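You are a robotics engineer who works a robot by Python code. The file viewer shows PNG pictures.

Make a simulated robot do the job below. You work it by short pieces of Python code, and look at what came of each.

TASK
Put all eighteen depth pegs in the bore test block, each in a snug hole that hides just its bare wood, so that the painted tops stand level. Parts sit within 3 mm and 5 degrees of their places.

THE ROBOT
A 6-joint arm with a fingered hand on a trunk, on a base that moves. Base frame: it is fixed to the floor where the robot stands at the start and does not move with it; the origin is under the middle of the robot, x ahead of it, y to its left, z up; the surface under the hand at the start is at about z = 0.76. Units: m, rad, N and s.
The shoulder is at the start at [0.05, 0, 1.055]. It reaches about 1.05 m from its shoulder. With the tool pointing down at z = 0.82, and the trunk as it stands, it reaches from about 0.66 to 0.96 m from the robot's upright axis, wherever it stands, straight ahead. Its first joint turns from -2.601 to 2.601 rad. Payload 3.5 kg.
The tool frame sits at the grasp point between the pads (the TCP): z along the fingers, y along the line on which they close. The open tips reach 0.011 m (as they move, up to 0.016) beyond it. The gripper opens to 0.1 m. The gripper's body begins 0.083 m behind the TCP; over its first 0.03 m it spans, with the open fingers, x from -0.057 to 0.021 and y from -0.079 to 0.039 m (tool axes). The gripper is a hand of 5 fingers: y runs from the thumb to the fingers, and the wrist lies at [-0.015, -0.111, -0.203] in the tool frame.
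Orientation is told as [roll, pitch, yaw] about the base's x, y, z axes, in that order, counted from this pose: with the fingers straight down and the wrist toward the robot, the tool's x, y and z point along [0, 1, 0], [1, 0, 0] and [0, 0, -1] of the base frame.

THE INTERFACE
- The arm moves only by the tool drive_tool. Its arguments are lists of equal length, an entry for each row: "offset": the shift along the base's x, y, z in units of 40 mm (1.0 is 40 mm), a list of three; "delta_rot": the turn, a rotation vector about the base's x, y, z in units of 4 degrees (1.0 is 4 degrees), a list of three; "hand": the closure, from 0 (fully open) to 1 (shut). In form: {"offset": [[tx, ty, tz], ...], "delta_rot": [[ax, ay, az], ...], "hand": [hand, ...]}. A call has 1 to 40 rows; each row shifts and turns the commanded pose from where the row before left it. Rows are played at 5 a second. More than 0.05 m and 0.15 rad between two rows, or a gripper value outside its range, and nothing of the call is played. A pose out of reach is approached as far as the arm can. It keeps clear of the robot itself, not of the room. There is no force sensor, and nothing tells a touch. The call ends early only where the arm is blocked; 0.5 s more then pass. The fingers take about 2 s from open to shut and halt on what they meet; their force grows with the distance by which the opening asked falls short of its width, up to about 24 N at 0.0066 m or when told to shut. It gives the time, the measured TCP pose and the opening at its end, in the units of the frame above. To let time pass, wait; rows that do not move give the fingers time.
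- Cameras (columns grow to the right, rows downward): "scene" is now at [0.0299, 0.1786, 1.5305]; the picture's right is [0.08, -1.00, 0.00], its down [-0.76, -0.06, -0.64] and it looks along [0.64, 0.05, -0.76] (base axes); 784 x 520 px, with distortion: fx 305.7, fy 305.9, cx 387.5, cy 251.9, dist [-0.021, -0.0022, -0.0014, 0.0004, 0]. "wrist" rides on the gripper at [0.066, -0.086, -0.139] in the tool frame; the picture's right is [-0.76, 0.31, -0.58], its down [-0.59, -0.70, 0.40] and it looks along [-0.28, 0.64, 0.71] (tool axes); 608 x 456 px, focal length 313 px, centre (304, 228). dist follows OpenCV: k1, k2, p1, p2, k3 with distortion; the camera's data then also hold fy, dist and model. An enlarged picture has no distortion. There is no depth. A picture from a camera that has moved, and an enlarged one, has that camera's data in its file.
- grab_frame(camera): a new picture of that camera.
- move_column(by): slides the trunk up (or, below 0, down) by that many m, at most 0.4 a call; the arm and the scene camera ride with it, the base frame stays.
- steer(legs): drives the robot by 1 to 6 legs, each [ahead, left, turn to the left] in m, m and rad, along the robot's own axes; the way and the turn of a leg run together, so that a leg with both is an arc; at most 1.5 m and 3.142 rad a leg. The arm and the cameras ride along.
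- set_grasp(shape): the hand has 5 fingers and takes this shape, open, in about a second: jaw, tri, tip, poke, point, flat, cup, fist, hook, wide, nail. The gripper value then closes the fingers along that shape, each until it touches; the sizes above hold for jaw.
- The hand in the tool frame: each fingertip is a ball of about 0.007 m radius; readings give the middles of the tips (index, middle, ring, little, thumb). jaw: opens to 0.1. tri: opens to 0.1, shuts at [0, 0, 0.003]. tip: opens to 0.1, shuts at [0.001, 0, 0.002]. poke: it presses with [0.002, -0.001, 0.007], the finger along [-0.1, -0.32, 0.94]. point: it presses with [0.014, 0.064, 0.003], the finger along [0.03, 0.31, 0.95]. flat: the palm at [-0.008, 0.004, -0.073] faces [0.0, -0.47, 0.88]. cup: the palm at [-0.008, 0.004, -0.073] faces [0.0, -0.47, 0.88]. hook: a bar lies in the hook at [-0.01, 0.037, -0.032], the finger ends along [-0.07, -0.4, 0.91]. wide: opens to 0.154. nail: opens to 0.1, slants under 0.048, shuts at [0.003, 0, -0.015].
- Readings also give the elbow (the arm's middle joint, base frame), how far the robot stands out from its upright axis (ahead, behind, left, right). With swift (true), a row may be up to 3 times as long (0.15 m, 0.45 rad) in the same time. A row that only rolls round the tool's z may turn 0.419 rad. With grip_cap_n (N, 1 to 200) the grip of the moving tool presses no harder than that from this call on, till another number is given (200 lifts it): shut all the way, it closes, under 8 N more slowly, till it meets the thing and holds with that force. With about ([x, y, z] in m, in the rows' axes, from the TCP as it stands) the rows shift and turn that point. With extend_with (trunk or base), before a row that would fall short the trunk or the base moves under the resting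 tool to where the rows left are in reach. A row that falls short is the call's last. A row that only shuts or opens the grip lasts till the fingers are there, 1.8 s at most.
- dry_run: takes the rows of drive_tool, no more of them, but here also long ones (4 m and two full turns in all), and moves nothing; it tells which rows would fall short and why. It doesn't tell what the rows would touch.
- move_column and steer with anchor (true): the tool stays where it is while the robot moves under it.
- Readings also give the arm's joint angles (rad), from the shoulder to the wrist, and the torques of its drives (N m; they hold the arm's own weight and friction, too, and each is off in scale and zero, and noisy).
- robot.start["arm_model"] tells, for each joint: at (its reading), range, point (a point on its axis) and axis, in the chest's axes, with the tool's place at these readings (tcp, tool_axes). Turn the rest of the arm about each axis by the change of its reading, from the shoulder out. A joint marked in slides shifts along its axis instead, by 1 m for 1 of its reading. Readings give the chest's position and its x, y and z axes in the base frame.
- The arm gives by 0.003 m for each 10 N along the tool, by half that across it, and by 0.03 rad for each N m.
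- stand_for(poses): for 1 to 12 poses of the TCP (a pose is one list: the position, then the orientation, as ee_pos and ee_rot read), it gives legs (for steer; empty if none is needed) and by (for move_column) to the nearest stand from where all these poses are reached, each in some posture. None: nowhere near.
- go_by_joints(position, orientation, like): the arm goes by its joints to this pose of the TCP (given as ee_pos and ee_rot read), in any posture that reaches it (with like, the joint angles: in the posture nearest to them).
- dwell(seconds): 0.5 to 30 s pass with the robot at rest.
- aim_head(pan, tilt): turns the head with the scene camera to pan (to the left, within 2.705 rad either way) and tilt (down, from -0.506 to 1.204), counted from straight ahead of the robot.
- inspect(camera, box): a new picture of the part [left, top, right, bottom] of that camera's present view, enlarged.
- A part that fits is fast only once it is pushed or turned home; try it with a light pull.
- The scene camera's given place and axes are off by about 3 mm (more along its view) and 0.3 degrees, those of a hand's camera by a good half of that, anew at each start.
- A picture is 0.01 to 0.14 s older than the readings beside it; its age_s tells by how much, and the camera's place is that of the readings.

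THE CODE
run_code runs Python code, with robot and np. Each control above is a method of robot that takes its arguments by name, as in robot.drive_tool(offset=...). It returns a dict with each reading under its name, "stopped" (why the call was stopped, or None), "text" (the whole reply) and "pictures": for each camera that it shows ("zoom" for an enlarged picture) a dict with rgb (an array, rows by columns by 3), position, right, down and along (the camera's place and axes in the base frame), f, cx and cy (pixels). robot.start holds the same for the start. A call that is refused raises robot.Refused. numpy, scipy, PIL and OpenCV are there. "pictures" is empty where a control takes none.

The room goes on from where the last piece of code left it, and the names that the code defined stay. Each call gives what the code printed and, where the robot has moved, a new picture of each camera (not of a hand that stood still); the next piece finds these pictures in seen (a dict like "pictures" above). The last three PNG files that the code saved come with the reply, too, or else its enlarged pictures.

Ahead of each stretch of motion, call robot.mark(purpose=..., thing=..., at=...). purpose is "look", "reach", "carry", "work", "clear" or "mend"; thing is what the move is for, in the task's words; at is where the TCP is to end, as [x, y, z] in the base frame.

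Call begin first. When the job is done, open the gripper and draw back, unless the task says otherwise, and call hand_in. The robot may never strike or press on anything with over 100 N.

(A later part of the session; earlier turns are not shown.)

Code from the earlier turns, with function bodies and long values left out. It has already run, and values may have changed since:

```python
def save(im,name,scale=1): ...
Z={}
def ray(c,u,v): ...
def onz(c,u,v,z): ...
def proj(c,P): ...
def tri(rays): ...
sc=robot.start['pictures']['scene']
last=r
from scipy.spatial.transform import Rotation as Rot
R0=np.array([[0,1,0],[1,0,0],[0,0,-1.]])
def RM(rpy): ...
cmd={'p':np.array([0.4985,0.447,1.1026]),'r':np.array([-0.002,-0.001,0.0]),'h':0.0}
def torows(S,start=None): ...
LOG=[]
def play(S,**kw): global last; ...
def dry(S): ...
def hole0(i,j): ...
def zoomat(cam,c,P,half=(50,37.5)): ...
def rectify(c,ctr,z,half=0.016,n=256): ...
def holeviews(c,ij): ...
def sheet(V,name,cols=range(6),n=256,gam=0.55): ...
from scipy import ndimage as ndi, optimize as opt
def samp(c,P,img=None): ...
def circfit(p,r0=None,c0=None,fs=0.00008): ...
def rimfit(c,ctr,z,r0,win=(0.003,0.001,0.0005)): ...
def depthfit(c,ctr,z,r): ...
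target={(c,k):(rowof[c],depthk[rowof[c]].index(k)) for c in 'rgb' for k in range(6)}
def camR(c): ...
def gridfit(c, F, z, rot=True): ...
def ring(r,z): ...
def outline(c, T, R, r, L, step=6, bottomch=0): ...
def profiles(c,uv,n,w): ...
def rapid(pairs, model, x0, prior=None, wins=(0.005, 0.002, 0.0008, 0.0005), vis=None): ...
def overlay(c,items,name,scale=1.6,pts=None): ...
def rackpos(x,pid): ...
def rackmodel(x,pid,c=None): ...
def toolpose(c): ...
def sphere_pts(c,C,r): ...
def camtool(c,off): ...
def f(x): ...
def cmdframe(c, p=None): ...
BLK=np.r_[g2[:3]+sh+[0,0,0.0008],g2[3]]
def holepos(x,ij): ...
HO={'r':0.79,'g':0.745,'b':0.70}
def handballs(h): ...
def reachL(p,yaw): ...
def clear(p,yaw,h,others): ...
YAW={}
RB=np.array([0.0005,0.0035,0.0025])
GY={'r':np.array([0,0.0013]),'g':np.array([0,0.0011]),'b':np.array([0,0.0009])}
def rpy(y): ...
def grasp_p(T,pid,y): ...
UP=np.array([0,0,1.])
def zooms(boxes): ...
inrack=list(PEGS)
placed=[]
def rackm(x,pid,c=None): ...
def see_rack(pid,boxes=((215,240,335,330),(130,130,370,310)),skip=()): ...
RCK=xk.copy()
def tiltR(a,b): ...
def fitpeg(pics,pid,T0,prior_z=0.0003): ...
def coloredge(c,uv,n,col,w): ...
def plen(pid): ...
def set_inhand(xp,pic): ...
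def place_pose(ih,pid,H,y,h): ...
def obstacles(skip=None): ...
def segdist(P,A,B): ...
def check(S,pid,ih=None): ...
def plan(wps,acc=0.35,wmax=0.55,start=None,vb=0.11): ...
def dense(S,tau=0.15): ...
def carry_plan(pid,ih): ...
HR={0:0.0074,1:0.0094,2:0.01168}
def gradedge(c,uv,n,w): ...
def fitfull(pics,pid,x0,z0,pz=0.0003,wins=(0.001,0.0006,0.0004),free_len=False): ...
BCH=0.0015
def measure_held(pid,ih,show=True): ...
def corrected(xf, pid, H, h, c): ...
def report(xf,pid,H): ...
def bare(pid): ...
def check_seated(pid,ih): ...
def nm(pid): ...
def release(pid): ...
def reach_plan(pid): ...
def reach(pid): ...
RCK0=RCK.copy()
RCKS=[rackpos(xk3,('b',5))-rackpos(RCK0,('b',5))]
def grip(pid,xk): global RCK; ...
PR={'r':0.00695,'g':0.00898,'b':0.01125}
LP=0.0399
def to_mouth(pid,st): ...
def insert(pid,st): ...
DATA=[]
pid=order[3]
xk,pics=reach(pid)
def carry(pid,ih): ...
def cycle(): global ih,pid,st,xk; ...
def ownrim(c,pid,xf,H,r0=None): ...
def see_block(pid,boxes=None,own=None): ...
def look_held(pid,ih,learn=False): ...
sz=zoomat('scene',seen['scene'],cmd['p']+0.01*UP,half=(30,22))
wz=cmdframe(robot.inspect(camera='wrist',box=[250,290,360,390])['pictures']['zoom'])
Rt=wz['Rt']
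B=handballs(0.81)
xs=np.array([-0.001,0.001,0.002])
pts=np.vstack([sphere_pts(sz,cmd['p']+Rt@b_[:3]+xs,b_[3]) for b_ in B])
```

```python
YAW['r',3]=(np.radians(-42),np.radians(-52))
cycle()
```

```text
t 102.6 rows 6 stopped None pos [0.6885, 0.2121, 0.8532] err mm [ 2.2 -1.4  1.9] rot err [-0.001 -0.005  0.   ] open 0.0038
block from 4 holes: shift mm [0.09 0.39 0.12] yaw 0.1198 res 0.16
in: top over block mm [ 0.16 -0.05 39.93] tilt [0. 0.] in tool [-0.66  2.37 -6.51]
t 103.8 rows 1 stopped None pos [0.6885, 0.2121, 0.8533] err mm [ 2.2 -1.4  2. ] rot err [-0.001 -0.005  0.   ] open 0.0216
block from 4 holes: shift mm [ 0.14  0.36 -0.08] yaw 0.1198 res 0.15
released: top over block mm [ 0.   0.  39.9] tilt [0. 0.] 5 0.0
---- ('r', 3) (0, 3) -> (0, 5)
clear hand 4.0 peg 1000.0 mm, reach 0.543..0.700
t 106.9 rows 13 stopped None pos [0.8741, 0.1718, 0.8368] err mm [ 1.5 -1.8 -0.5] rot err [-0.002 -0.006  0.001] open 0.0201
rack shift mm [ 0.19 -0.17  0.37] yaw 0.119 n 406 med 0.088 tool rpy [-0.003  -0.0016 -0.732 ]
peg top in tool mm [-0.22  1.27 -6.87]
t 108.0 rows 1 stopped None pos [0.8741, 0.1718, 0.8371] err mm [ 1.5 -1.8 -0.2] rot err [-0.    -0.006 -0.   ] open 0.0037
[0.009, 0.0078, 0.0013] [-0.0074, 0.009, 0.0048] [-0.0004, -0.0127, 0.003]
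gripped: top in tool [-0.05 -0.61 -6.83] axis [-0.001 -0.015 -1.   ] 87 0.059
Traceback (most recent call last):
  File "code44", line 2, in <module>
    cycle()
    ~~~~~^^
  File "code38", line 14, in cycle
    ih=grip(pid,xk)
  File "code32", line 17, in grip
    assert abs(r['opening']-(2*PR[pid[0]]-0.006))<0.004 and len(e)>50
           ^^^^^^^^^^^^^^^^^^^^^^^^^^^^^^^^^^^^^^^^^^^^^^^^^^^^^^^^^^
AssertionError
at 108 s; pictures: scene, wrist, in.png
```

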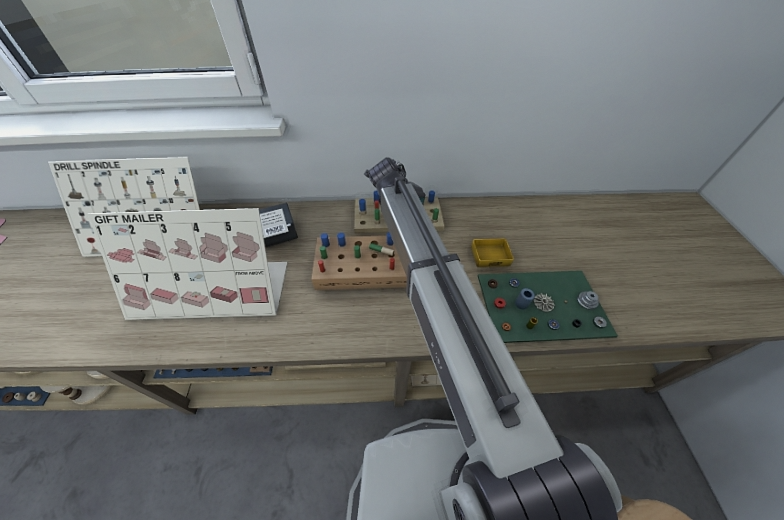

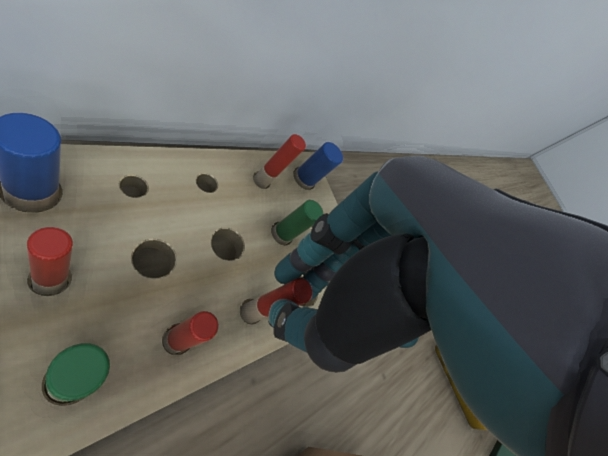

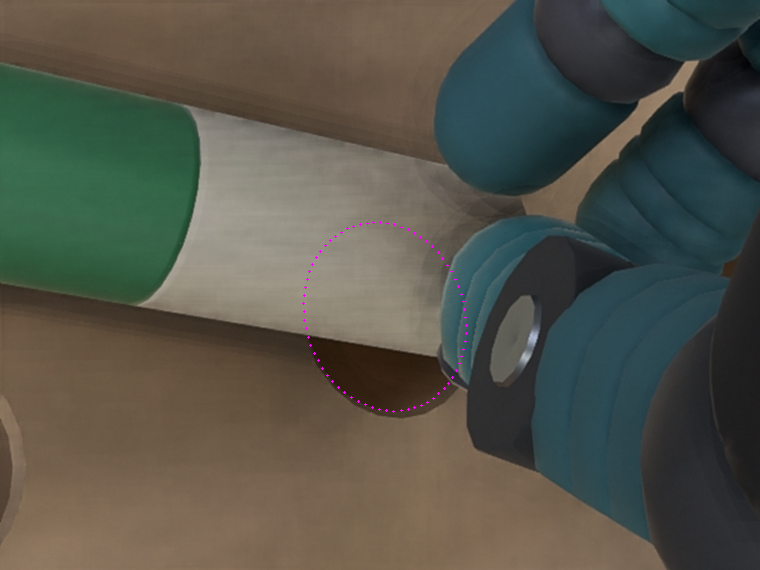

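```python
placed.remove(('g',3))
for p_,r_,l in LOG[-6:]: print(l['time'],p_.round(4),r_.round(3),l['ee_pos'],l['ee_rot'],l['opening'],l['fingertips'][0],l['fingertips'][1],l['fingertips'][4],l['joint angles'])
sz=robot.inspect(camera='scene',box=[305,222,425,295])['pictures']['zoom'];save(sz['rgb'],'o2.png',1.8)
sz2=robot.inspect(camera='scene',box=[355,230,415,272])['pictures']['zoom'];save(sz2['rgb'],'o3.png',1.5)
```

```text
96.8 [0.9536 0.334  0.8373] [ 0.     0.004 -0.172] [0.9562, 0.3309, 0.838] [0.0, 0.001, -0.172] 0.0108 [0.0081, 0.0132, 0.0042] [-0.0085, 0.0127, 0.0039] [0.0003, -0.0135, 0.0034] [-0.433, 1.553, 0.0, 0.318, -0.407, -1.038, 0.721]
100.9 [0.6866 0.2125 0.8924] [-0.001  0.003 -0.696] [0.6872, 0.2108, 0.892] [-0.005, 0.005, -0.694] 0.0129 [0.0077, 0.0124, 0.0031] [-0.0085, 0.0127, 0.0039] [0.0006, -0.0134, 0.0035] [-0.515, 1.646, 0.0, 0.068, -0.602, -1.422, 1.232]
102.6 [0.6863 0.2135 0.8513] [-0.023 -0.031 -0.695] [0.6885, 0.2121, 0.8532] [-0.024, -0.036, -0.695] 0.0038 [0.0086, 0.0066, 0.0015] [-0.0086, 0.0057, 0.0029] [0.0, -0.006, 0.003] [-0.534, 1.562, 0.0, 0.068, -0.656, -1.368, 1.293]
103.8 [0.6863 0.2135 0.8513] [-0.023 -0.031 -0.695] [0.6885, 0.2121, 0.8533] [-0.024, -0.036, -0.695] 0.0216 [0.0088, 0.0189, 0.0043] [-0.0093, 0.0198, 0.0036] [-0.0001, -0.0208, 0.0027] [-0.534, 1.564, 0.0, 0.068, -0.656, -1.368, 1.292]
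106.9 [0.8726 0.1736 0.8373] [ 0.     0.004 -0.731] [0.8741, 0.1718, 0.8368] [-0.002, -0.002, -0.73] 0.0201 [0.0098, 0.0167, 0.0039] [-0.0092, 0.0182, 0.0046] [0.0, -0.0191, 0.0031] [-0.34, 1.55, 0.0, 0.222, -0.588, -1.262, 1.171]
108.0 [0.8726 0.1736 0.8373] [ 0.     0.004 -0.731] [0.8741, 0.1718, 0.8371] [0.0, -0.002, -0.731] 0.0037 [0.009, 0.0078, 0.0013] [-0.0074, 0.009, 0.0048] [-0.0004, -0.0127, 0.003] [-0.34, 1.55, 0.0, 0.222, -0.588, -1.262, 1.171]
at 108 s; pictures: o2.png, o3.png
```

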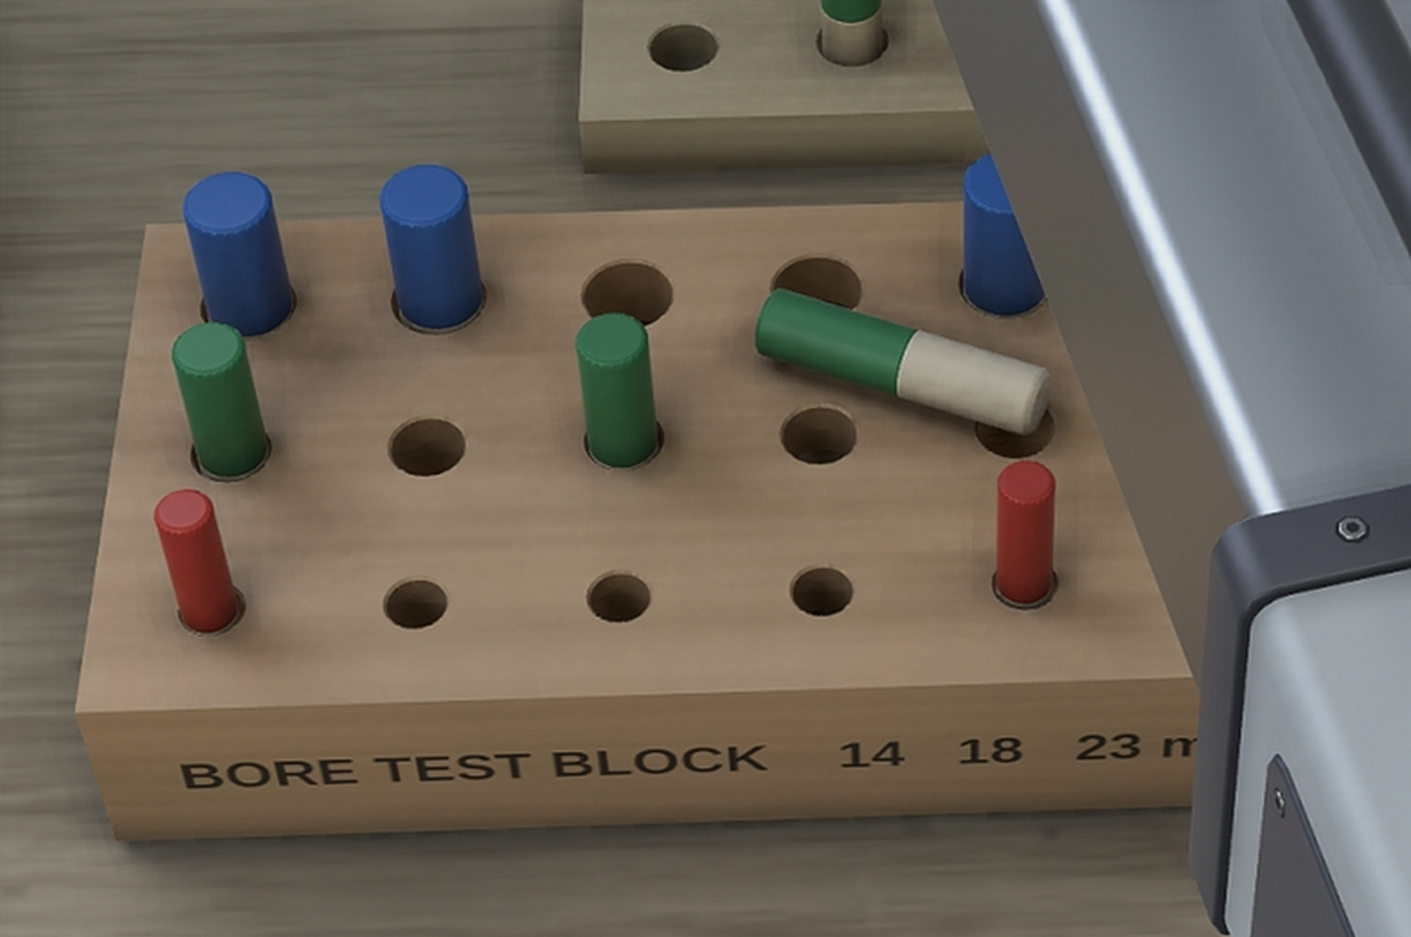

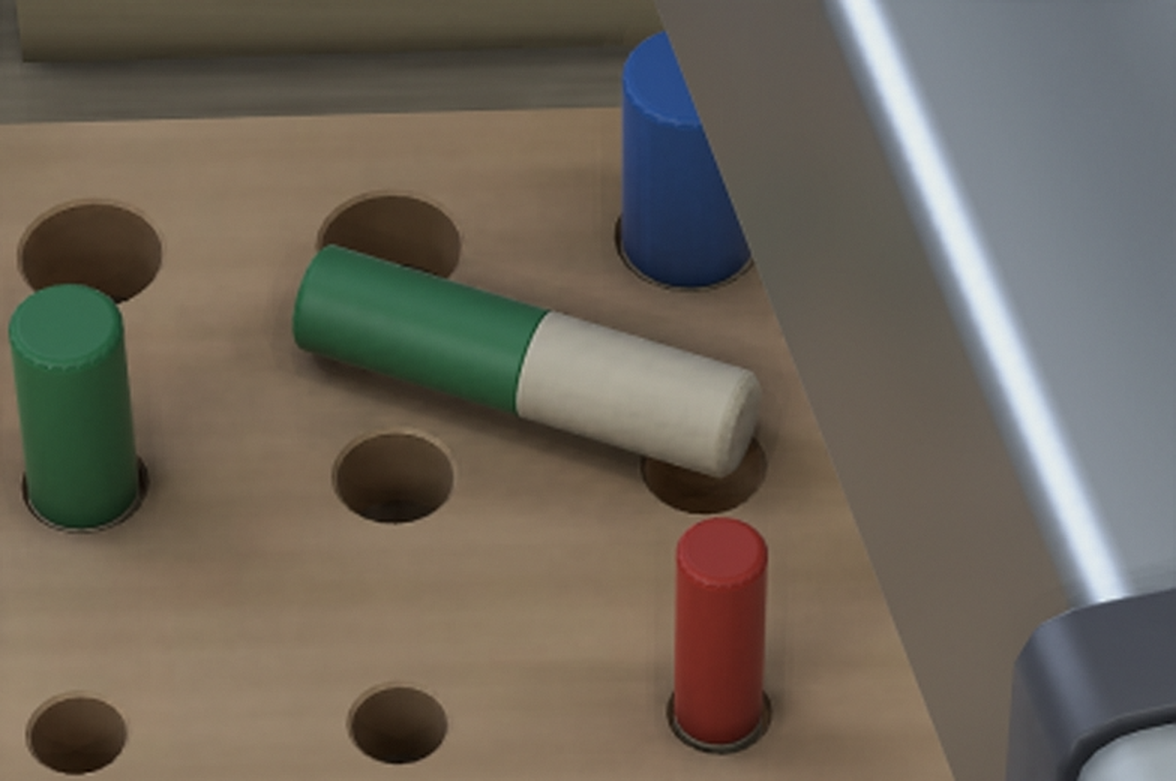

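```python
# lying peg from the scene picture (offset of the scene camera taken from the empty holes)
Ms=[]
for ij in [(1,3),(1,1),(2,2),(0,1),(0,2),(0,3)]:
    Hh=holepos(BLK,ij)-0.0008*UP;o=rimfit(sz,Hh[:2],Hh[2],HR[ij[0]],win=(0.005,0.002,0.001))
    if o is not None: Ms.append(o[0]-Hh[:2]);print(ij,((o[0]-Hh[:2])*1e3).round(2),o[2])
so=np.median(Ms,0)
A_=onz(sz2,309/1.5,297/1.5,BLK[2]+0.009)-np.r_[so,0];B_=onz(sz2,740/1.5,424/1.5,BLK[2]+0.009)-np.r_[so,0]
print(A_,B_,np.linalg.norm(A_-B_),np.degrees(np.arctan2(*(A_-B_)[1::-1])))
LYING=[A_+(B_-A_)*t_+0.009*UP for t_ in np.linspace(0.1,0.9,5)]
def obstacles(skip=None):
    return [(rackpos(RCK,q),PR[q[0]]) for q in inrack if q!=skip]+[(holepos(BLK,target[q])+LP*UP,PR[q[0]]) for q in placed if q!=skip]+[(p_,0.010) for p_ in LYING]
def tipgap(r):
    f_=np.array(r['fingertips']);return (f_[0,1]+f_[1,1])/2-f_[4,1]
GAP={'r':0.0215,'g':0.0265,'b':0.032}
def holding(pid,r): 
    g=tipgap(r);print('tip gap',round(g,4));return abs(g-GAP[pid[0]])<0.0045
def grip(pid,xk):
    global RCK
    T=rackpos(xk,pid);RCKS.append(T-rackpos(RCK0,pid));RCK=RCK0+np.r_[np.mean(RCKS[-6:],0),0]
    pg=grasp_p(T,pid,YAW[pid][0]);d=pg-cmd['p'];rows=[];p=cmd['p'].copy()
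    assert np.linalg.norm(d)<0.004,d
    if np.linalg.norm(d[:2])>0.0008:
        p[:2]=pg[:2];rows.append(np.r_[p,cmd['r'],cmd['h']])
    rows.append(np.r_[p,cmd['r'],1.0])
    r=play(np.array(rows),grip_cap_n=6)
    return gripped(pid,T,r)
def gripped(pid,T,r):
    pics=zooms(((225,250,335,335),));xp,e,obs=fitpeg(pics,pid,T,0.0003);ih=set_inhand(xp,pics[0])
    print('gripped: top in tool',(ih['T']*1e3).round(2),'axis',ih['a'].round(3),len(e),np.median(np.abs(e)).round(3))
    assert holding(pid,r) and len(e)>50
    return ih
HOV=0.004
print(pid)
ih=gripped(pid,rackpos(xk,pid),last)
st=carry(pid,ih)
```

```text
(1, 3) [-0.53  0.67] 0.5833333333333334
(1, 1) [-0.43  1.13] 0.7
(2, 2) [-0.47  0.93] 0.425
(0, 1) [-0.6   1.11] 0.775
(0, 2) [-0.64  0.83] 0.625
(0, 3) [-0.64  0.61] 0.7833333333333333
[0.71078052 0.27806476 0.82682121] [0.68926067 0.20555257 0.82682121] 0.07563809619061197 73.47039753259646
('r', 3)
gripped: top in tool [-0.04 -0.6  -6.84] axis [ 0.    -0.014 -1.   ] 92 0.063
tip gap 0.0211
clear hand 22.2 peg 35.7 mm, reach 0.501..0.700
t 111.1 rows 14 stopped None pos [0.6461, 0.155, 0.8916] err mm [ 2.5 -1.2  0.7] rot err [-0.001 -0.002 -0.001] open 0.0089
own rim (array([0.16, 0.26]), np.float64(0.02), np.int64(70))
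block from 5 holes: shift mm [0.14 0.21 0.01] yaw 0.1207 res 0.67
foot mm [-0.35  3.35  4.12] top [-0.24 -1.1  79.89] tilt deg [3.36 0.08]
held: top in tool [-0.78  0.99 -6.84] axis [-0.037  0.042 -0.998] 176 0.028
at 111 s; pictures: scene, wrist, held.png
```

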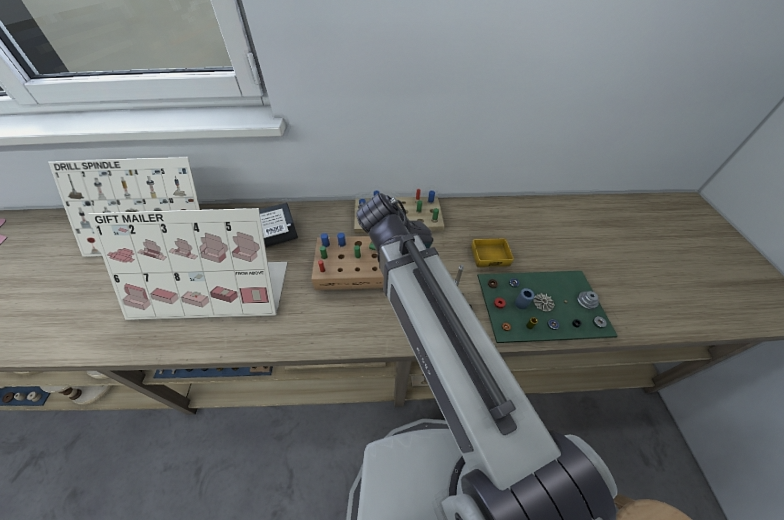

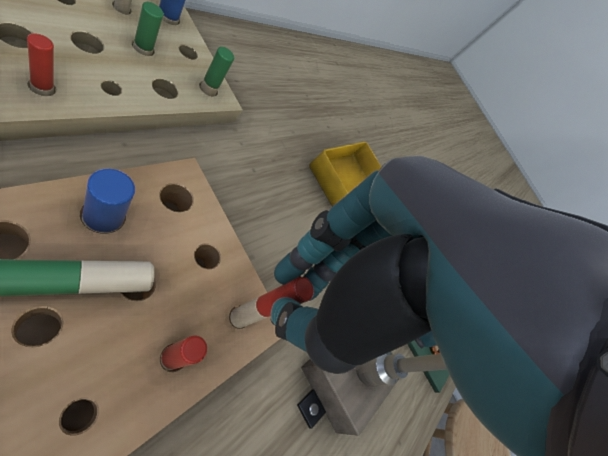

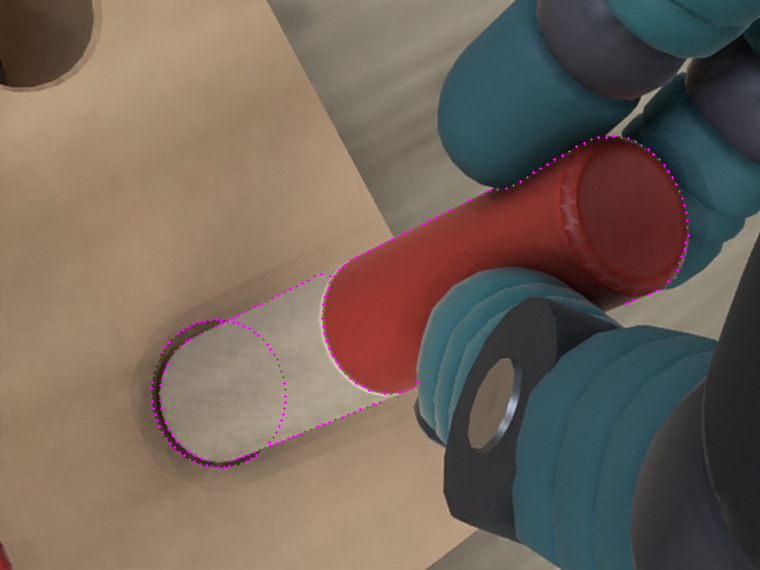

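```python
pics=zooms(((215,262,320,341),));c=pics[0];H=st['H'];Tp=cmd['p']+c['Rt']@ih['T']
for pz in (0.0003,0.003):
    xp,e,obs=fitpeg(pics,pid,Tp,pz);print('paint only',pz,len(e),np.median(np.abs(e)).round(3),(set_inhand(xp,c)['T']*1e3).round(2));report(xp,pid,H)
    for fl in (False,True):
        xf,e,obs=fitfull(pics,pid,xp,Tp[2],pz=pz,free_len=fl);print(' full',fl,'dlen',round(xf[5]*1e3,2),len(e),np.median(np.abs(e)).round(3),(set_inhand(xf,c)['T']*1e3).round(2));report(xf,pid,H)
overlay(c,[],'o1.png',2.2,np.vstack([o[3] for o in obs]))
for q in DATA: print(q[0],(q[1]['T']*1e3).round(1),q[1]['a'].round(3),'->',(q[2]['T']*1e3).round(1),q[2]['a'].round(3))
```

```text
paint only 0.0003 118 0.022 [-0.79  1.   -6.83]
foot mm [-0.34  3.37  4.11] top [-0.24 -1.12 79.88] tilt deg [3.39 0.08]
 full False dlen -0.0 199 0.027 [-0.76  0.96 -6.88]
foot mm [-0.35  3.37  4.16] top [-0.24 -1.07 79.93] tilt deg [3.36 0.08]
 full True dlen -0.13 200 0.027 [-0.79  0.99 -6.86]
foot mm [-0.35  3.43  4.14] top [-0.24 -1.11 79.91] tilt deg [3.43 0.08]
paint only 0.003 118 0.024 [-0.89  1.12 -6.66]
foot mm [-0.34  3.35  3.95] top [-0.25 -1.27 79.71] tilt deg [3.49 0.07]
 full False dlen -0.0 199 0.026 [-0.66  0.83 -7.07]
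foot mm [-0.35  3.45  4.35] top [-0.25 -0.91 80.12] tilt deg [3.29 0.08]
 full True dlen -0.05 200 0.026 [-0.7   0.88 -7.01]
foot mm [-0.35  3.45  4.29] top [-0.24 -0.97 80.06] tilt deg [3.33 0.08]
('r', 5) [ 0.2 -0.7 -6.2] [-0.021 -0.039 -0.999] -> [ 0.6  0.9 -6.3] [ 0.004 -0.01  -1.   ]
('b', 4) [ 1.1  0.2 -6.2] [ 0.006 -0.007 -1.   ] -> [ 1.3  1.3 -6.6] [ 0.004  0.019 -1.   ]
('g', 4) [-0.3  0.6 -6.5] [-0.017  0.007 -1.   ] -> [-0.2  1.4 -6.5] [-0.021 -0.001 -1.   ]
('r', 4) [ 3.6  1.8 -7.3] [ 0.041  0.031 -0.999] -> [ 3.4  1.3 -7.2] [ 0.018 -0.003 -1.   ]
('b', 3) [ 0.4 -0.2 -6.7] [ 0.007 -0.012 -1.   ] -> [-0.3  1.5 -6.7] [ 0.015  0.013 -1.   ]
('g', 3) [-0.4  1.3 -6.3] [-0.004  0.003 -1.   ] -> [-0.7  2.4 -6.5] [-0.029  0.03  -0.999]
('r', 3) [-0.  -0.6 -6.8] [ 0.    -0.014 -1.   ] -> [-0.8  1.  -6.8] [-0.037  0.042 -0.998]
at 111 s; pictures: o1.png
```

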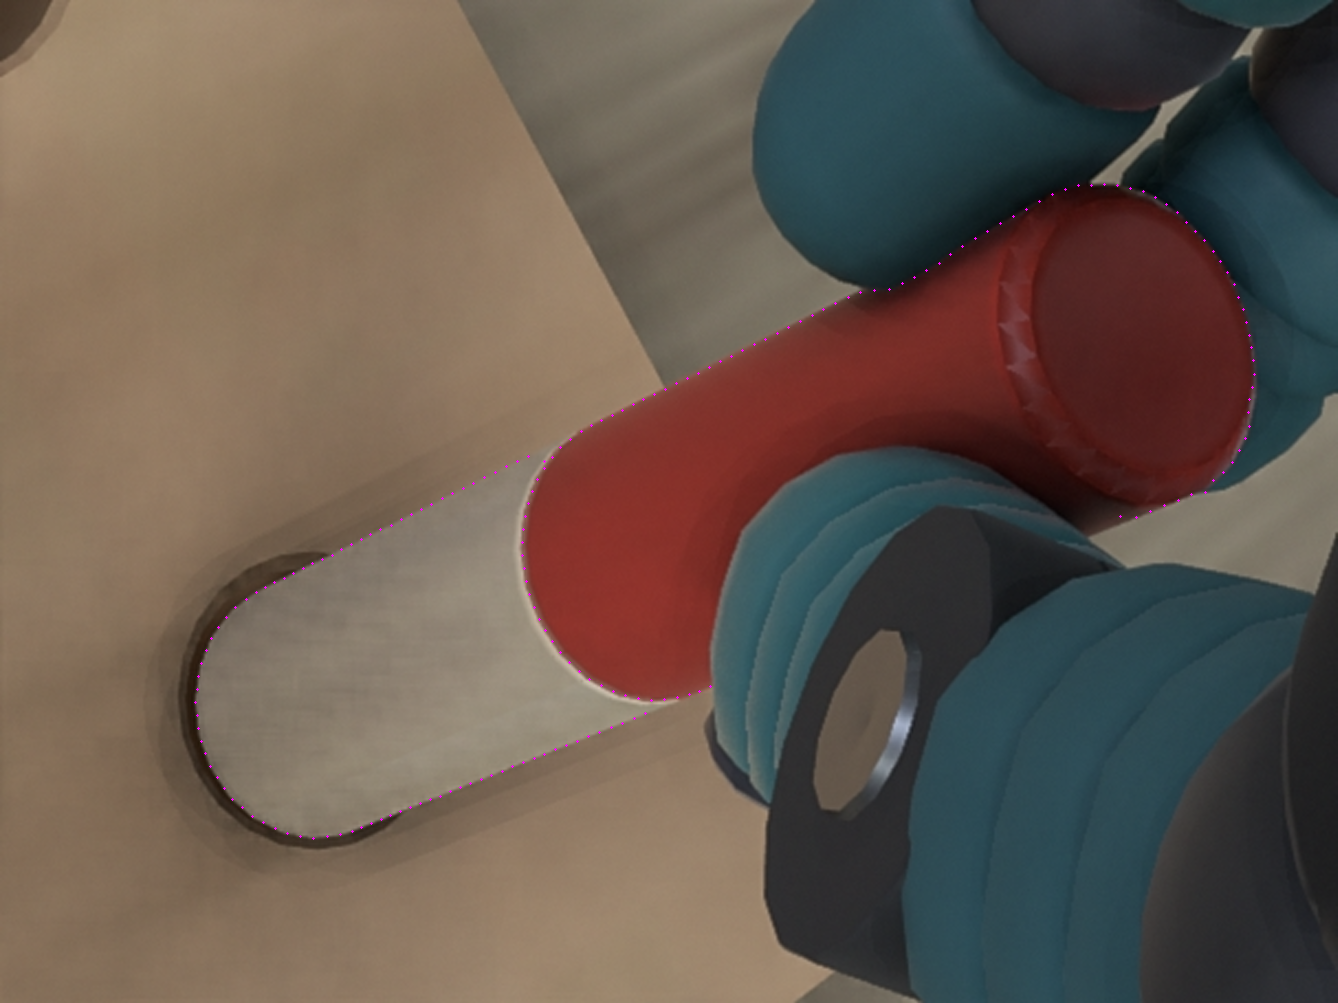

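```python
def to_mouth(pid,st,h=0.0018):
    p,rr=corrected(st['xf'],pid,st['H'],h,None)
    r=play(plan([(p,rr,1,0.02,0)],wmax=0.15))
    return look_held(pid,st['ih'])
def look_in(pid,ih):
    pics=zooms(((205,255,325,345),));c=pics[0];Rt=c['Rt'];Tp=cmd['p']+Rt@ih['T']
    xp,e,obs=fitpeg(pics,pid,Tp,0.002);ih2=set_inhand(xp,c)
    xq,e2,_=fitpeg(pics,pid,Tp,0.0003)
    ok=len(e)>60 and np.median(np.abs(e))<0.08 and np.linalg.norm(ih2['T']-ih['T'])<0.0022 and np.linalg.norm(ih2['a']-ih['a'])<0.06
    print('in hand',(ih2['T']*1e3).round(2),ih2['a'].round(3),'slip mm',((ih2['T']-ih['T'])*1e3).round(2),len(e),np.median(np.abs(e)).round(3),'OK' if ok else 'BAD')
    return ok,xq,c,obs
def enter(pid,st):
    assert st['n']>120 and st['md']<0.08 and st['nb']>=1,(st['n'],st['md'],st['nb'])
    d=st['d'];p0=cmd['p']-[d[0],d[1],d[2]];rr=cmd['r']   # TCP with the foot in the mouth's middle
    hs=[0.0025,0.001,-0.0015,-0.005] if d[2]>0.003 else [min(d[2],0.0012),-0.0015,-0.005]
    r=play(np.array([np.r_[p0+h*UP,rr,1] for h in hs]));assert r['stopped'] is None
    ok,xq,c,obs=look_in(pid,st['ih'])
    o=ownrim(c,pid,xq,st['H']);H=st['H'].copy()
    if o is not None and o[2]>=25 and np.linalg.norm(o[0]-H[:2])<0.0015: H[:2]=o[0]
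    d=report(xq,pid,H)
    im=overlay(c,[],None,1.25,np.vstack([proj(c,ring(HR[target[pid][0]]+0.0008,0)+H)]+[o[4] for o in obs]));save(im,'entered.png')
    return ok and holding(pid,r) and np.linalg.norm(d[:2])<0.0013,dict(st,xf=xq,H=H,d=d,ih=set_inhand(xq,c))
def push(pid,st):
    b_=bare(pid);p,rr=corrected(st['xf'],pid,st['H'],-b_,None)
    S=plan([(p+(b_-0.011)*UP,rr,1,0.03,0),(p+0.003*UP,rr,1,0.055,0),(p,rr,1,0.025,0)],wmax=0.12)
    r=play(S);assert r['stopped'] is None
    ok,xq,c,obs=look_in(pid,st['ih']);xb,nb=see_block(pid);H=holepos(xb,target[pid])
    print('in: top over block mm',((xq[:3]-H)*1e3).round(2),'tilt',np.degrees(xq[3:]).round(2))
    im=overlay(c,[],None,1.25,np.vstack([proj(c,ring(HR[target[pid][0]]+0.0008,0)+H)]+[o[4] for o in obs]));save(im,'in.png')
    return ok and holding(pid,r) and abs(xq[2]-H[2]-LP)<0.002
st=to_mouth(pid,st)
if np.linalg.norm(st['d'][:2])<0.0016:
    ok,st=enter(pid,st);print(ok)
```

```text
t 112.2 rows 3 stopped None pos [0.6448, 0.1561, 0.8904] err mm [ 1.  -0.8  1.8] rot err [-0.001  0.003  0.   ] open 0.0088
own rim (array([0.14, 0.  ]), np.float64(-0.0), np.int64(73))
block from 5 holes: shift mm [ 0.12 -0.27 -0.51] yaw 0.1206 res 0.4
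foot mm [-0.16  0.55  2.33] top [-0.05  0.64 78.23] tilt deg [-0.07  0.08]
held: top in tool [-0.75  0.78 -6.86] axis [-0.038  0.037 -0.999] 175 0.028
t 113.0 rows 3 stopped None pos [0.646, 0.1547, 0.8828] err mm [ 2.  -1.6  1.5] rot err [-0.001  0.003  0.   ] open 0.0088
in hand [-0.95  1.06 -6.47] [-0.04   0.039 -0.998] slip mm [-0.2   0.27  0.39] 104 0.022 OK
foot mm [ 0.33 -0.33 -5.03] top [ 0.3  -0.25 70.87] tilt deg [-0.06 -0.02]
tip gap 0.02
True
at 113 s; pictures: scene, wrist, held.png, entered.png
```

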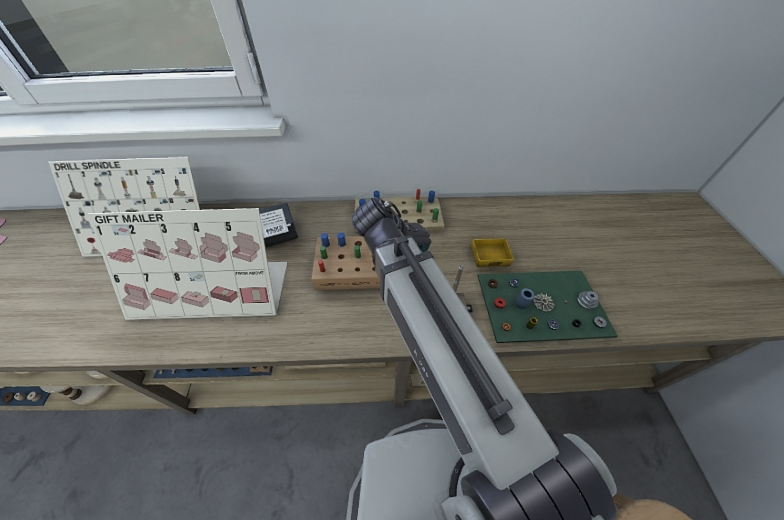

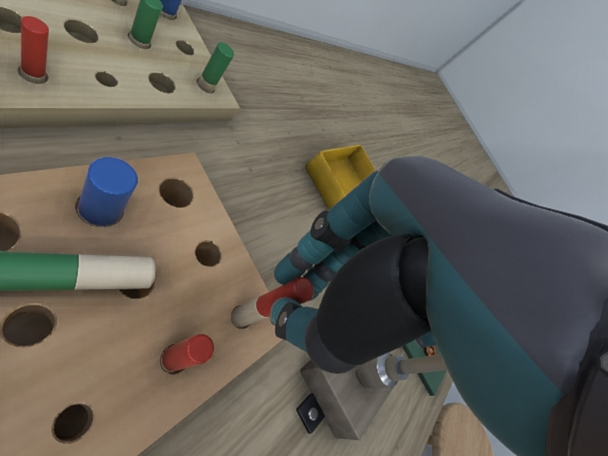

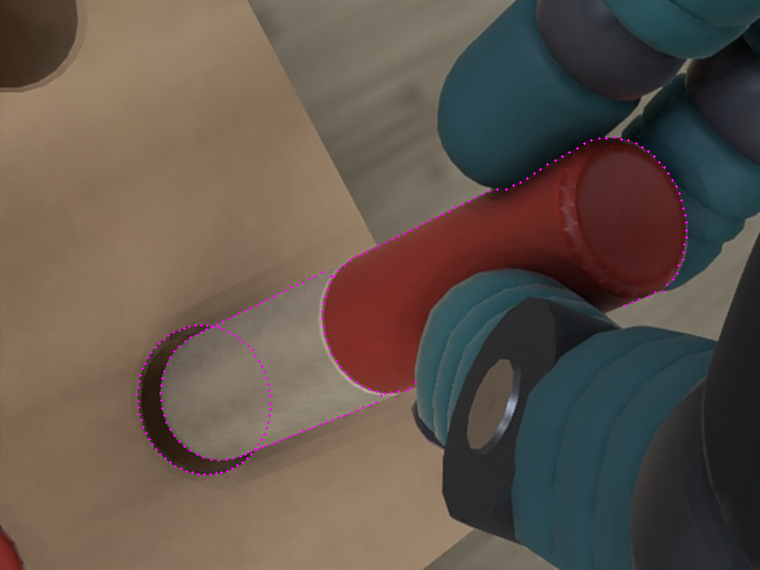

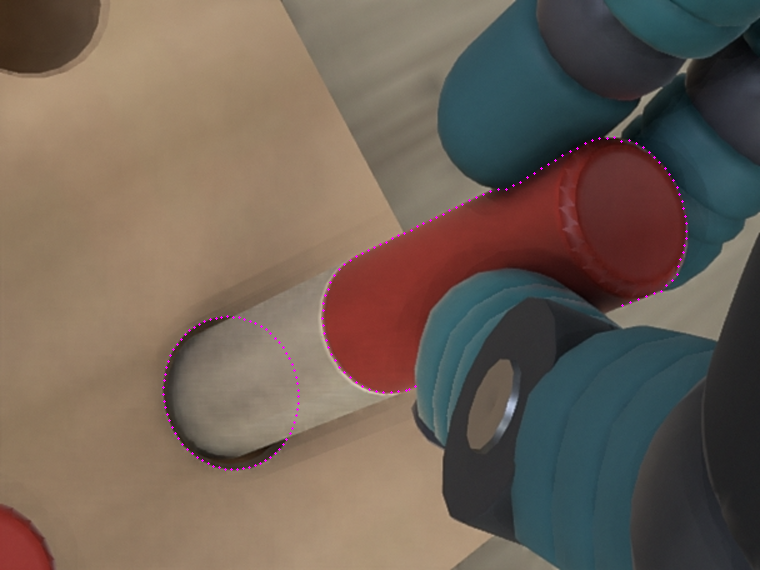

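```python
def release(pid):
    robot.mark(purpose='clear',thing=nm(pid),at=cmd['p'].tolist())
    r=play(np.r_[cmd['p'],cmd['r'],HO[pid[0]]][None]);placed.append(pid)
    pics=zooms(((205,255,325,345),));xb,nb=see_block(pid);H=holepos(xb,target[pid])
    xp,e,obs=fitpeg(pics,pid,H+LP*UP,0.003)
    print('released: top over block mm',((xp[:3]-H)*1e3).round(2),'tilt',np.degrees(xp[3:]).round(2),len(e),np.median(np.abs(e)).round(3))
    return len(e)>60 and np.median(np.abs(e))<0.08 and abs(xp[2]-H[2]-LP)<0.0022
ok=push(pid,st);assert ok
print(release(pid))
Wn=cmdframe(robot.grab_frame(camera='wrist')['pictures']['wrist'])
wl=cmdframe(robot.inspect(camera='wrist',box=[0,170,220,335])['pictures']['zoom']);save(wl['rgb'],'o1.png',1.5)
```

```text
t 114.3 rows 5 stopped None pos [0.6442, 0.1541, 0.8495] err mm [ 0.5 -2.5 -0.8] rot err [-0.002  0.002  0.001] open 0.0089
in hand [-1.01  1.04 -6.61] [-0.043  0.041 -0.998] slip mm [-0.25  0.23  0.22] 102 0.031 OK
block from 4 holes: shift mm [ 0.62 -0.17 -0.15] yaw 0.1204 res 0.56
in: top over block mm [-0.75  0.07 39.52] tilt [ 0.17 -0.11]
tip gap 0.0216
t 115.8 rows 1 stopped None pos [0.6445, 0.1542, 0.8495] err mm [ 0.8 -2.4 -0.8] rot err [-0.002  0.002  0.001] open 0.0212
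block from 4 holes: shift mm [ 0.29 -0.31 -0.18] yaw 0.1203 res 0.7
released: top over block mm [ 0.01 -0.75 39.5 ] tilt [ 0.24 -0.08] 102 0.026
True
at 116 s; pictures: scene, wrist, in.png, o1.png
```

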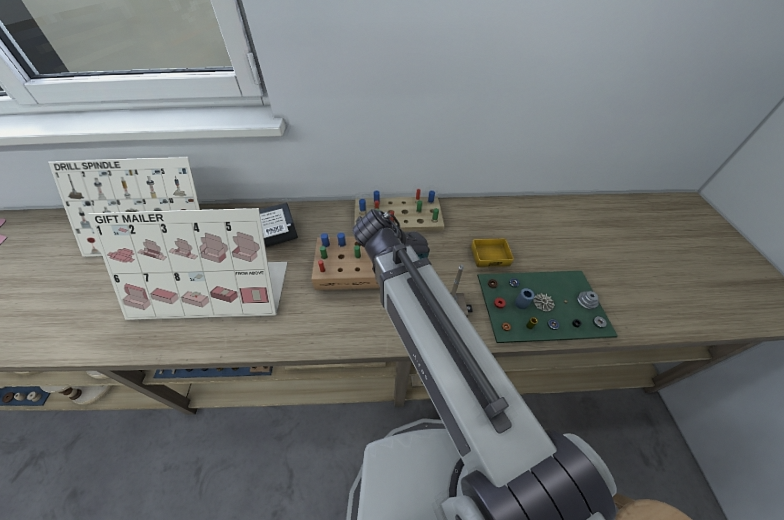

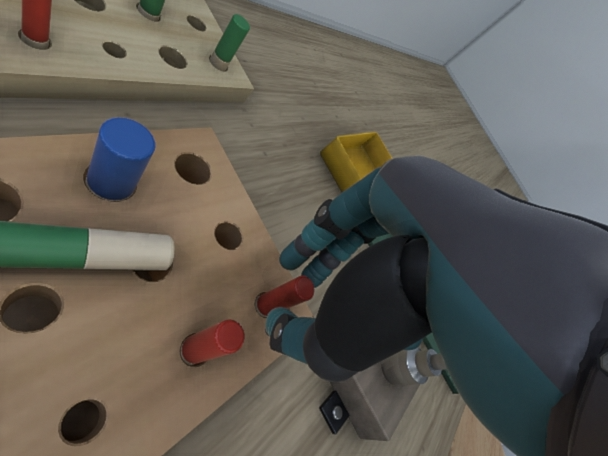

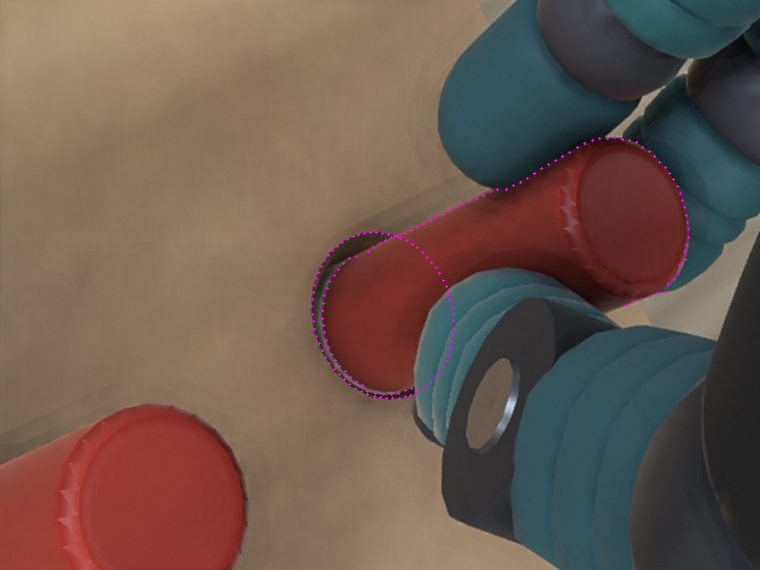

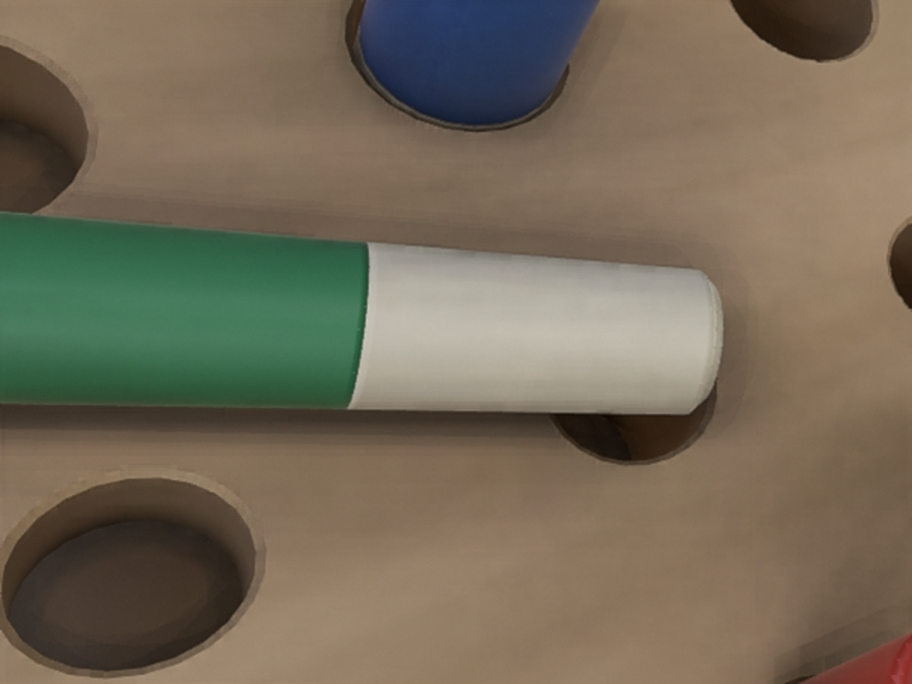

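```python
# spindle top for clearance
Pt,e=tri([ray(sc,458.5,244.5),ray(seen['scene'],460.5,266.5),ray(robot.start['pictures']['wrist'],456,394)]);print('spindle top',Pt,np.round(e,4))
Pt2,e=tri([ray(Z['r'],208,183),(np.array([0.555,0.037,0.78]),UP)]);print(Pt2,e, onz(Z['r'],176,312,0.795))
ua=(A_-B_)/np.linalg.norm(A_-B_);yawL=np.arctan2(ua[1],ua[0])-np.pi/2
def leanR(yaw,alpha,beta=0):
    # alpha>0: the hand leans toward its index side; beta: roll about the horizontal x line
    Rz=Rot.from_euler('z',yaw).as_matrix()
    return Rz@Rot.from_euler('y',beta).as_matrix()@Rot.from_euler('x',-alpha).as_matrix()@R0
def eul(R): return Rot.from_matrix(R@R0.T).as_euler('xyz')
print(leanR(0,0.5,0.2).round(2))
pm=A_-0.03*ua+np.array([0,0,0.092])
S=plan([(cmd['p']+0.06*UP,cmd['r'],cmd['h'],0.12,0.025),(pm,eul(leanR(yawL,np.radians(20)))+RB,cmd['h'],0.15,0)],vb=0.09)
print(check(S,None))
robot.mark(purpose='mend',thing='green depth peg lying on the block',at=pm.tolist())
r=play(S)
r=robot.set_grasp(shape='tip');cmd['h']=0.0;last=r;print(r['fingertips'],r['opening'])
```

```text
spindle top [0.56047171 0.03640449 0.93362668] [0.0078 0.0066 0.0144]
[0.55506805 0.03725333 0.95497736] [np.float64(0.00026231402544802903), np.float64(0.0002623140254479938)] [0.55412733 0.0351856  0.795     ]
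[[-0.1   0.98 -0.17]
 [ 0.88  0.   -0.48]
 [-0.47 -0.2  -0.86]]
clear hand 3.9 peg 1000.0 mm, reach 0.500..0.544
(np.float64(0.0038760797254047633), np.float64(0.5001063228443869), np.float64(0.5442145840677041))
t 118.5 rows 11 stopped None pos [0.7036, 0.2486, 0.9187] err mm [ 1.4 -0.7 -0.1] rot err [ 0.001 -0.004 -0.002] open 0.0201
[[0.0005, 0.0553, -0.0001], [-0.0102, -0.0102, -0.0282], [-0.0243, -0.0175, -0.0409], [-0.0329, -0.0159, -0.0494], [-0.0001, -0.057, 0.0026]] 0.0985
at 119 s; pictures: scene, wrist
```

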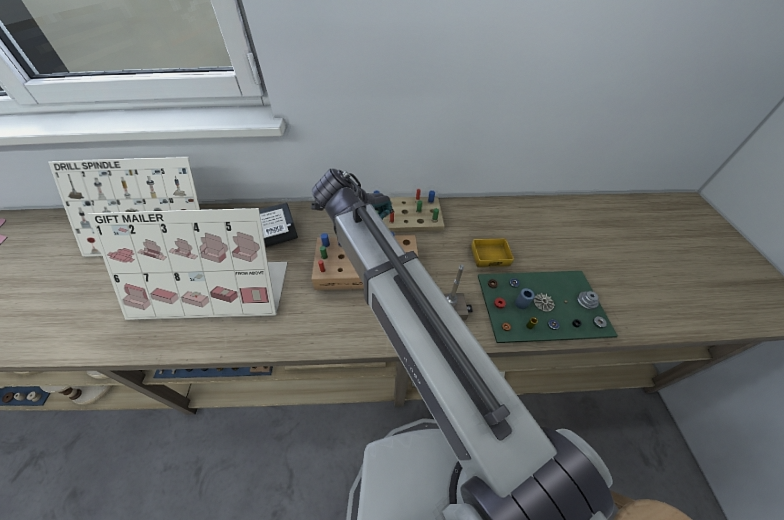

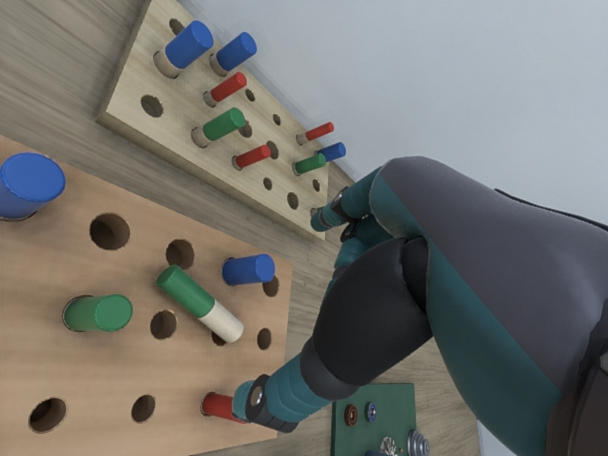

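```python
pid=('g',3)
def axisR(a):
    a=a/np.linalg.norm(a);x_=np.cross([0.3,0.5,0.81],a);x_/=np.linalg.norm(x_);return np.stack([x_,np.cross(a,x_),a],1)
def fitany(pics,pid,T0,a0,sigT=(3e-3,3e-3,3e-4),siga=0.1,wins=(0.003,0.0015,0.0007,0.0004),usebare=True,sigup=None):
    r_=PR[pid[0]];L=plen(pid);Rb=axisR(a0);x=np.r_[T0,0,0];x0=x.copy()
    RR=lambda x:Rb@tiltR(x[3],x[4])
    for wi,wm in enumerate(wins):
        obs=[]
        for c in pics:
            T=x[:3];R=RR(x);dist=(T-c['position'])@c['along'];w=max(2.5,wm*c['f']/dist)
            Pm,n=outline(c,T,R,r_,LP);uv=proj(c,Pm@R.T+T);e,ok=coloredge(c,uv,n,pid[0],w)
            obs.append((c,Pm[ok],n[ok],uv[ok]+e[ok,None]*n[ok],dist/c['f']*1e3))
            if usebare and wi>0:
                Pm,n=outline(c,T,R,r_,L,bottomch=BCH);kk=Pm[:,2]<-LP-0.003;Pm=Pm[kk];n=n[kk]
                uv=proj(c,Pm@R.T+T);e,ok=gradedge(c,uv,n,w)
                obs.append((c,Pm[ok],n[ok],uv[ok]+e[ok,None]*n[ok],dist/c['f']*1e3))
        def f(x):
            R=RR(x)
            pr=np.r_[(x[:3]-x0[:3])/np.array(sigT),x[3:]/siga]*0.3
            if sigup: pr=np.r_[pr,R[2,2]/sigup*0.3]
            return np.concatenate([((proj(c,Pm@R.T+x[:3])-m)*n).sum(1)*s for c,Pm,n,m,s in obs]+[pr])
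        o=opt.least_squares(f,x,x_scale=1e-3,loss='cauchy',f_scale=max(wm*1e3/5,0.1));x=o.x
    return x[:3],RR(x)[:,2],o.fun,obs
xb,nb=see_block(pid);dB=xb[:3]-BLK[:3]
pl=zooms(((140,250,260,350),))
TL,aL,e,obs=fitany(pl,pid,np.r_[A_[:2]+dB[:2],xb[2]+0.009],ua,sigup=0.003)
print('top',TL-dB,'axis',aL,np.degrees(np.arctan2(aL[1],aL[0])),len(e),np.median(np.abs(e)))
overlay(pl[0],[(TL,axisR(aL),PR['g'],plen(pid))],'o1.png',1.4)
wz=cmdframe(robot.inspect(camera='wrist',box=[280,160,440,320])['pictures']['zoom'])
HB=np.array([(0.0005,0.0553,0,0.007),(-0.0102,-0.0102,-0.0282,0.007),(-0.010,0.007,-0.019,0.008),(-0.010,0.030,-0.033,0.0095)])
overlay(wz,[],'o2.png',1.8,np.vstack([sphere_pts(wz,cmd['p']+wz['Rt']@b_[:3],b_[3]) for b_ in HB]))
sz=zoomat('scene',seen['scene'],cmd['p']+0.02*UP,half=(36,24))
overlay(sz,[],'o3.png',1.5,np.vstack([sphere_pts(sz,cmd['p']+wz['Rt']@b_[:3]+xs,b_[3]) for b_ in HB]));
```

```text
block from 5 holes: shift mm [-0.08 -0.1   0.02] yaw 0.1194 res 0.42
top [0.71075361 0.2775181  0.82658027] axis [0.2928797  0.95614915 0.00053445] 72.96955912183074 213 0.025528392811181026
at 119 s; pictures: o1.png, o2.png, o3.png
```

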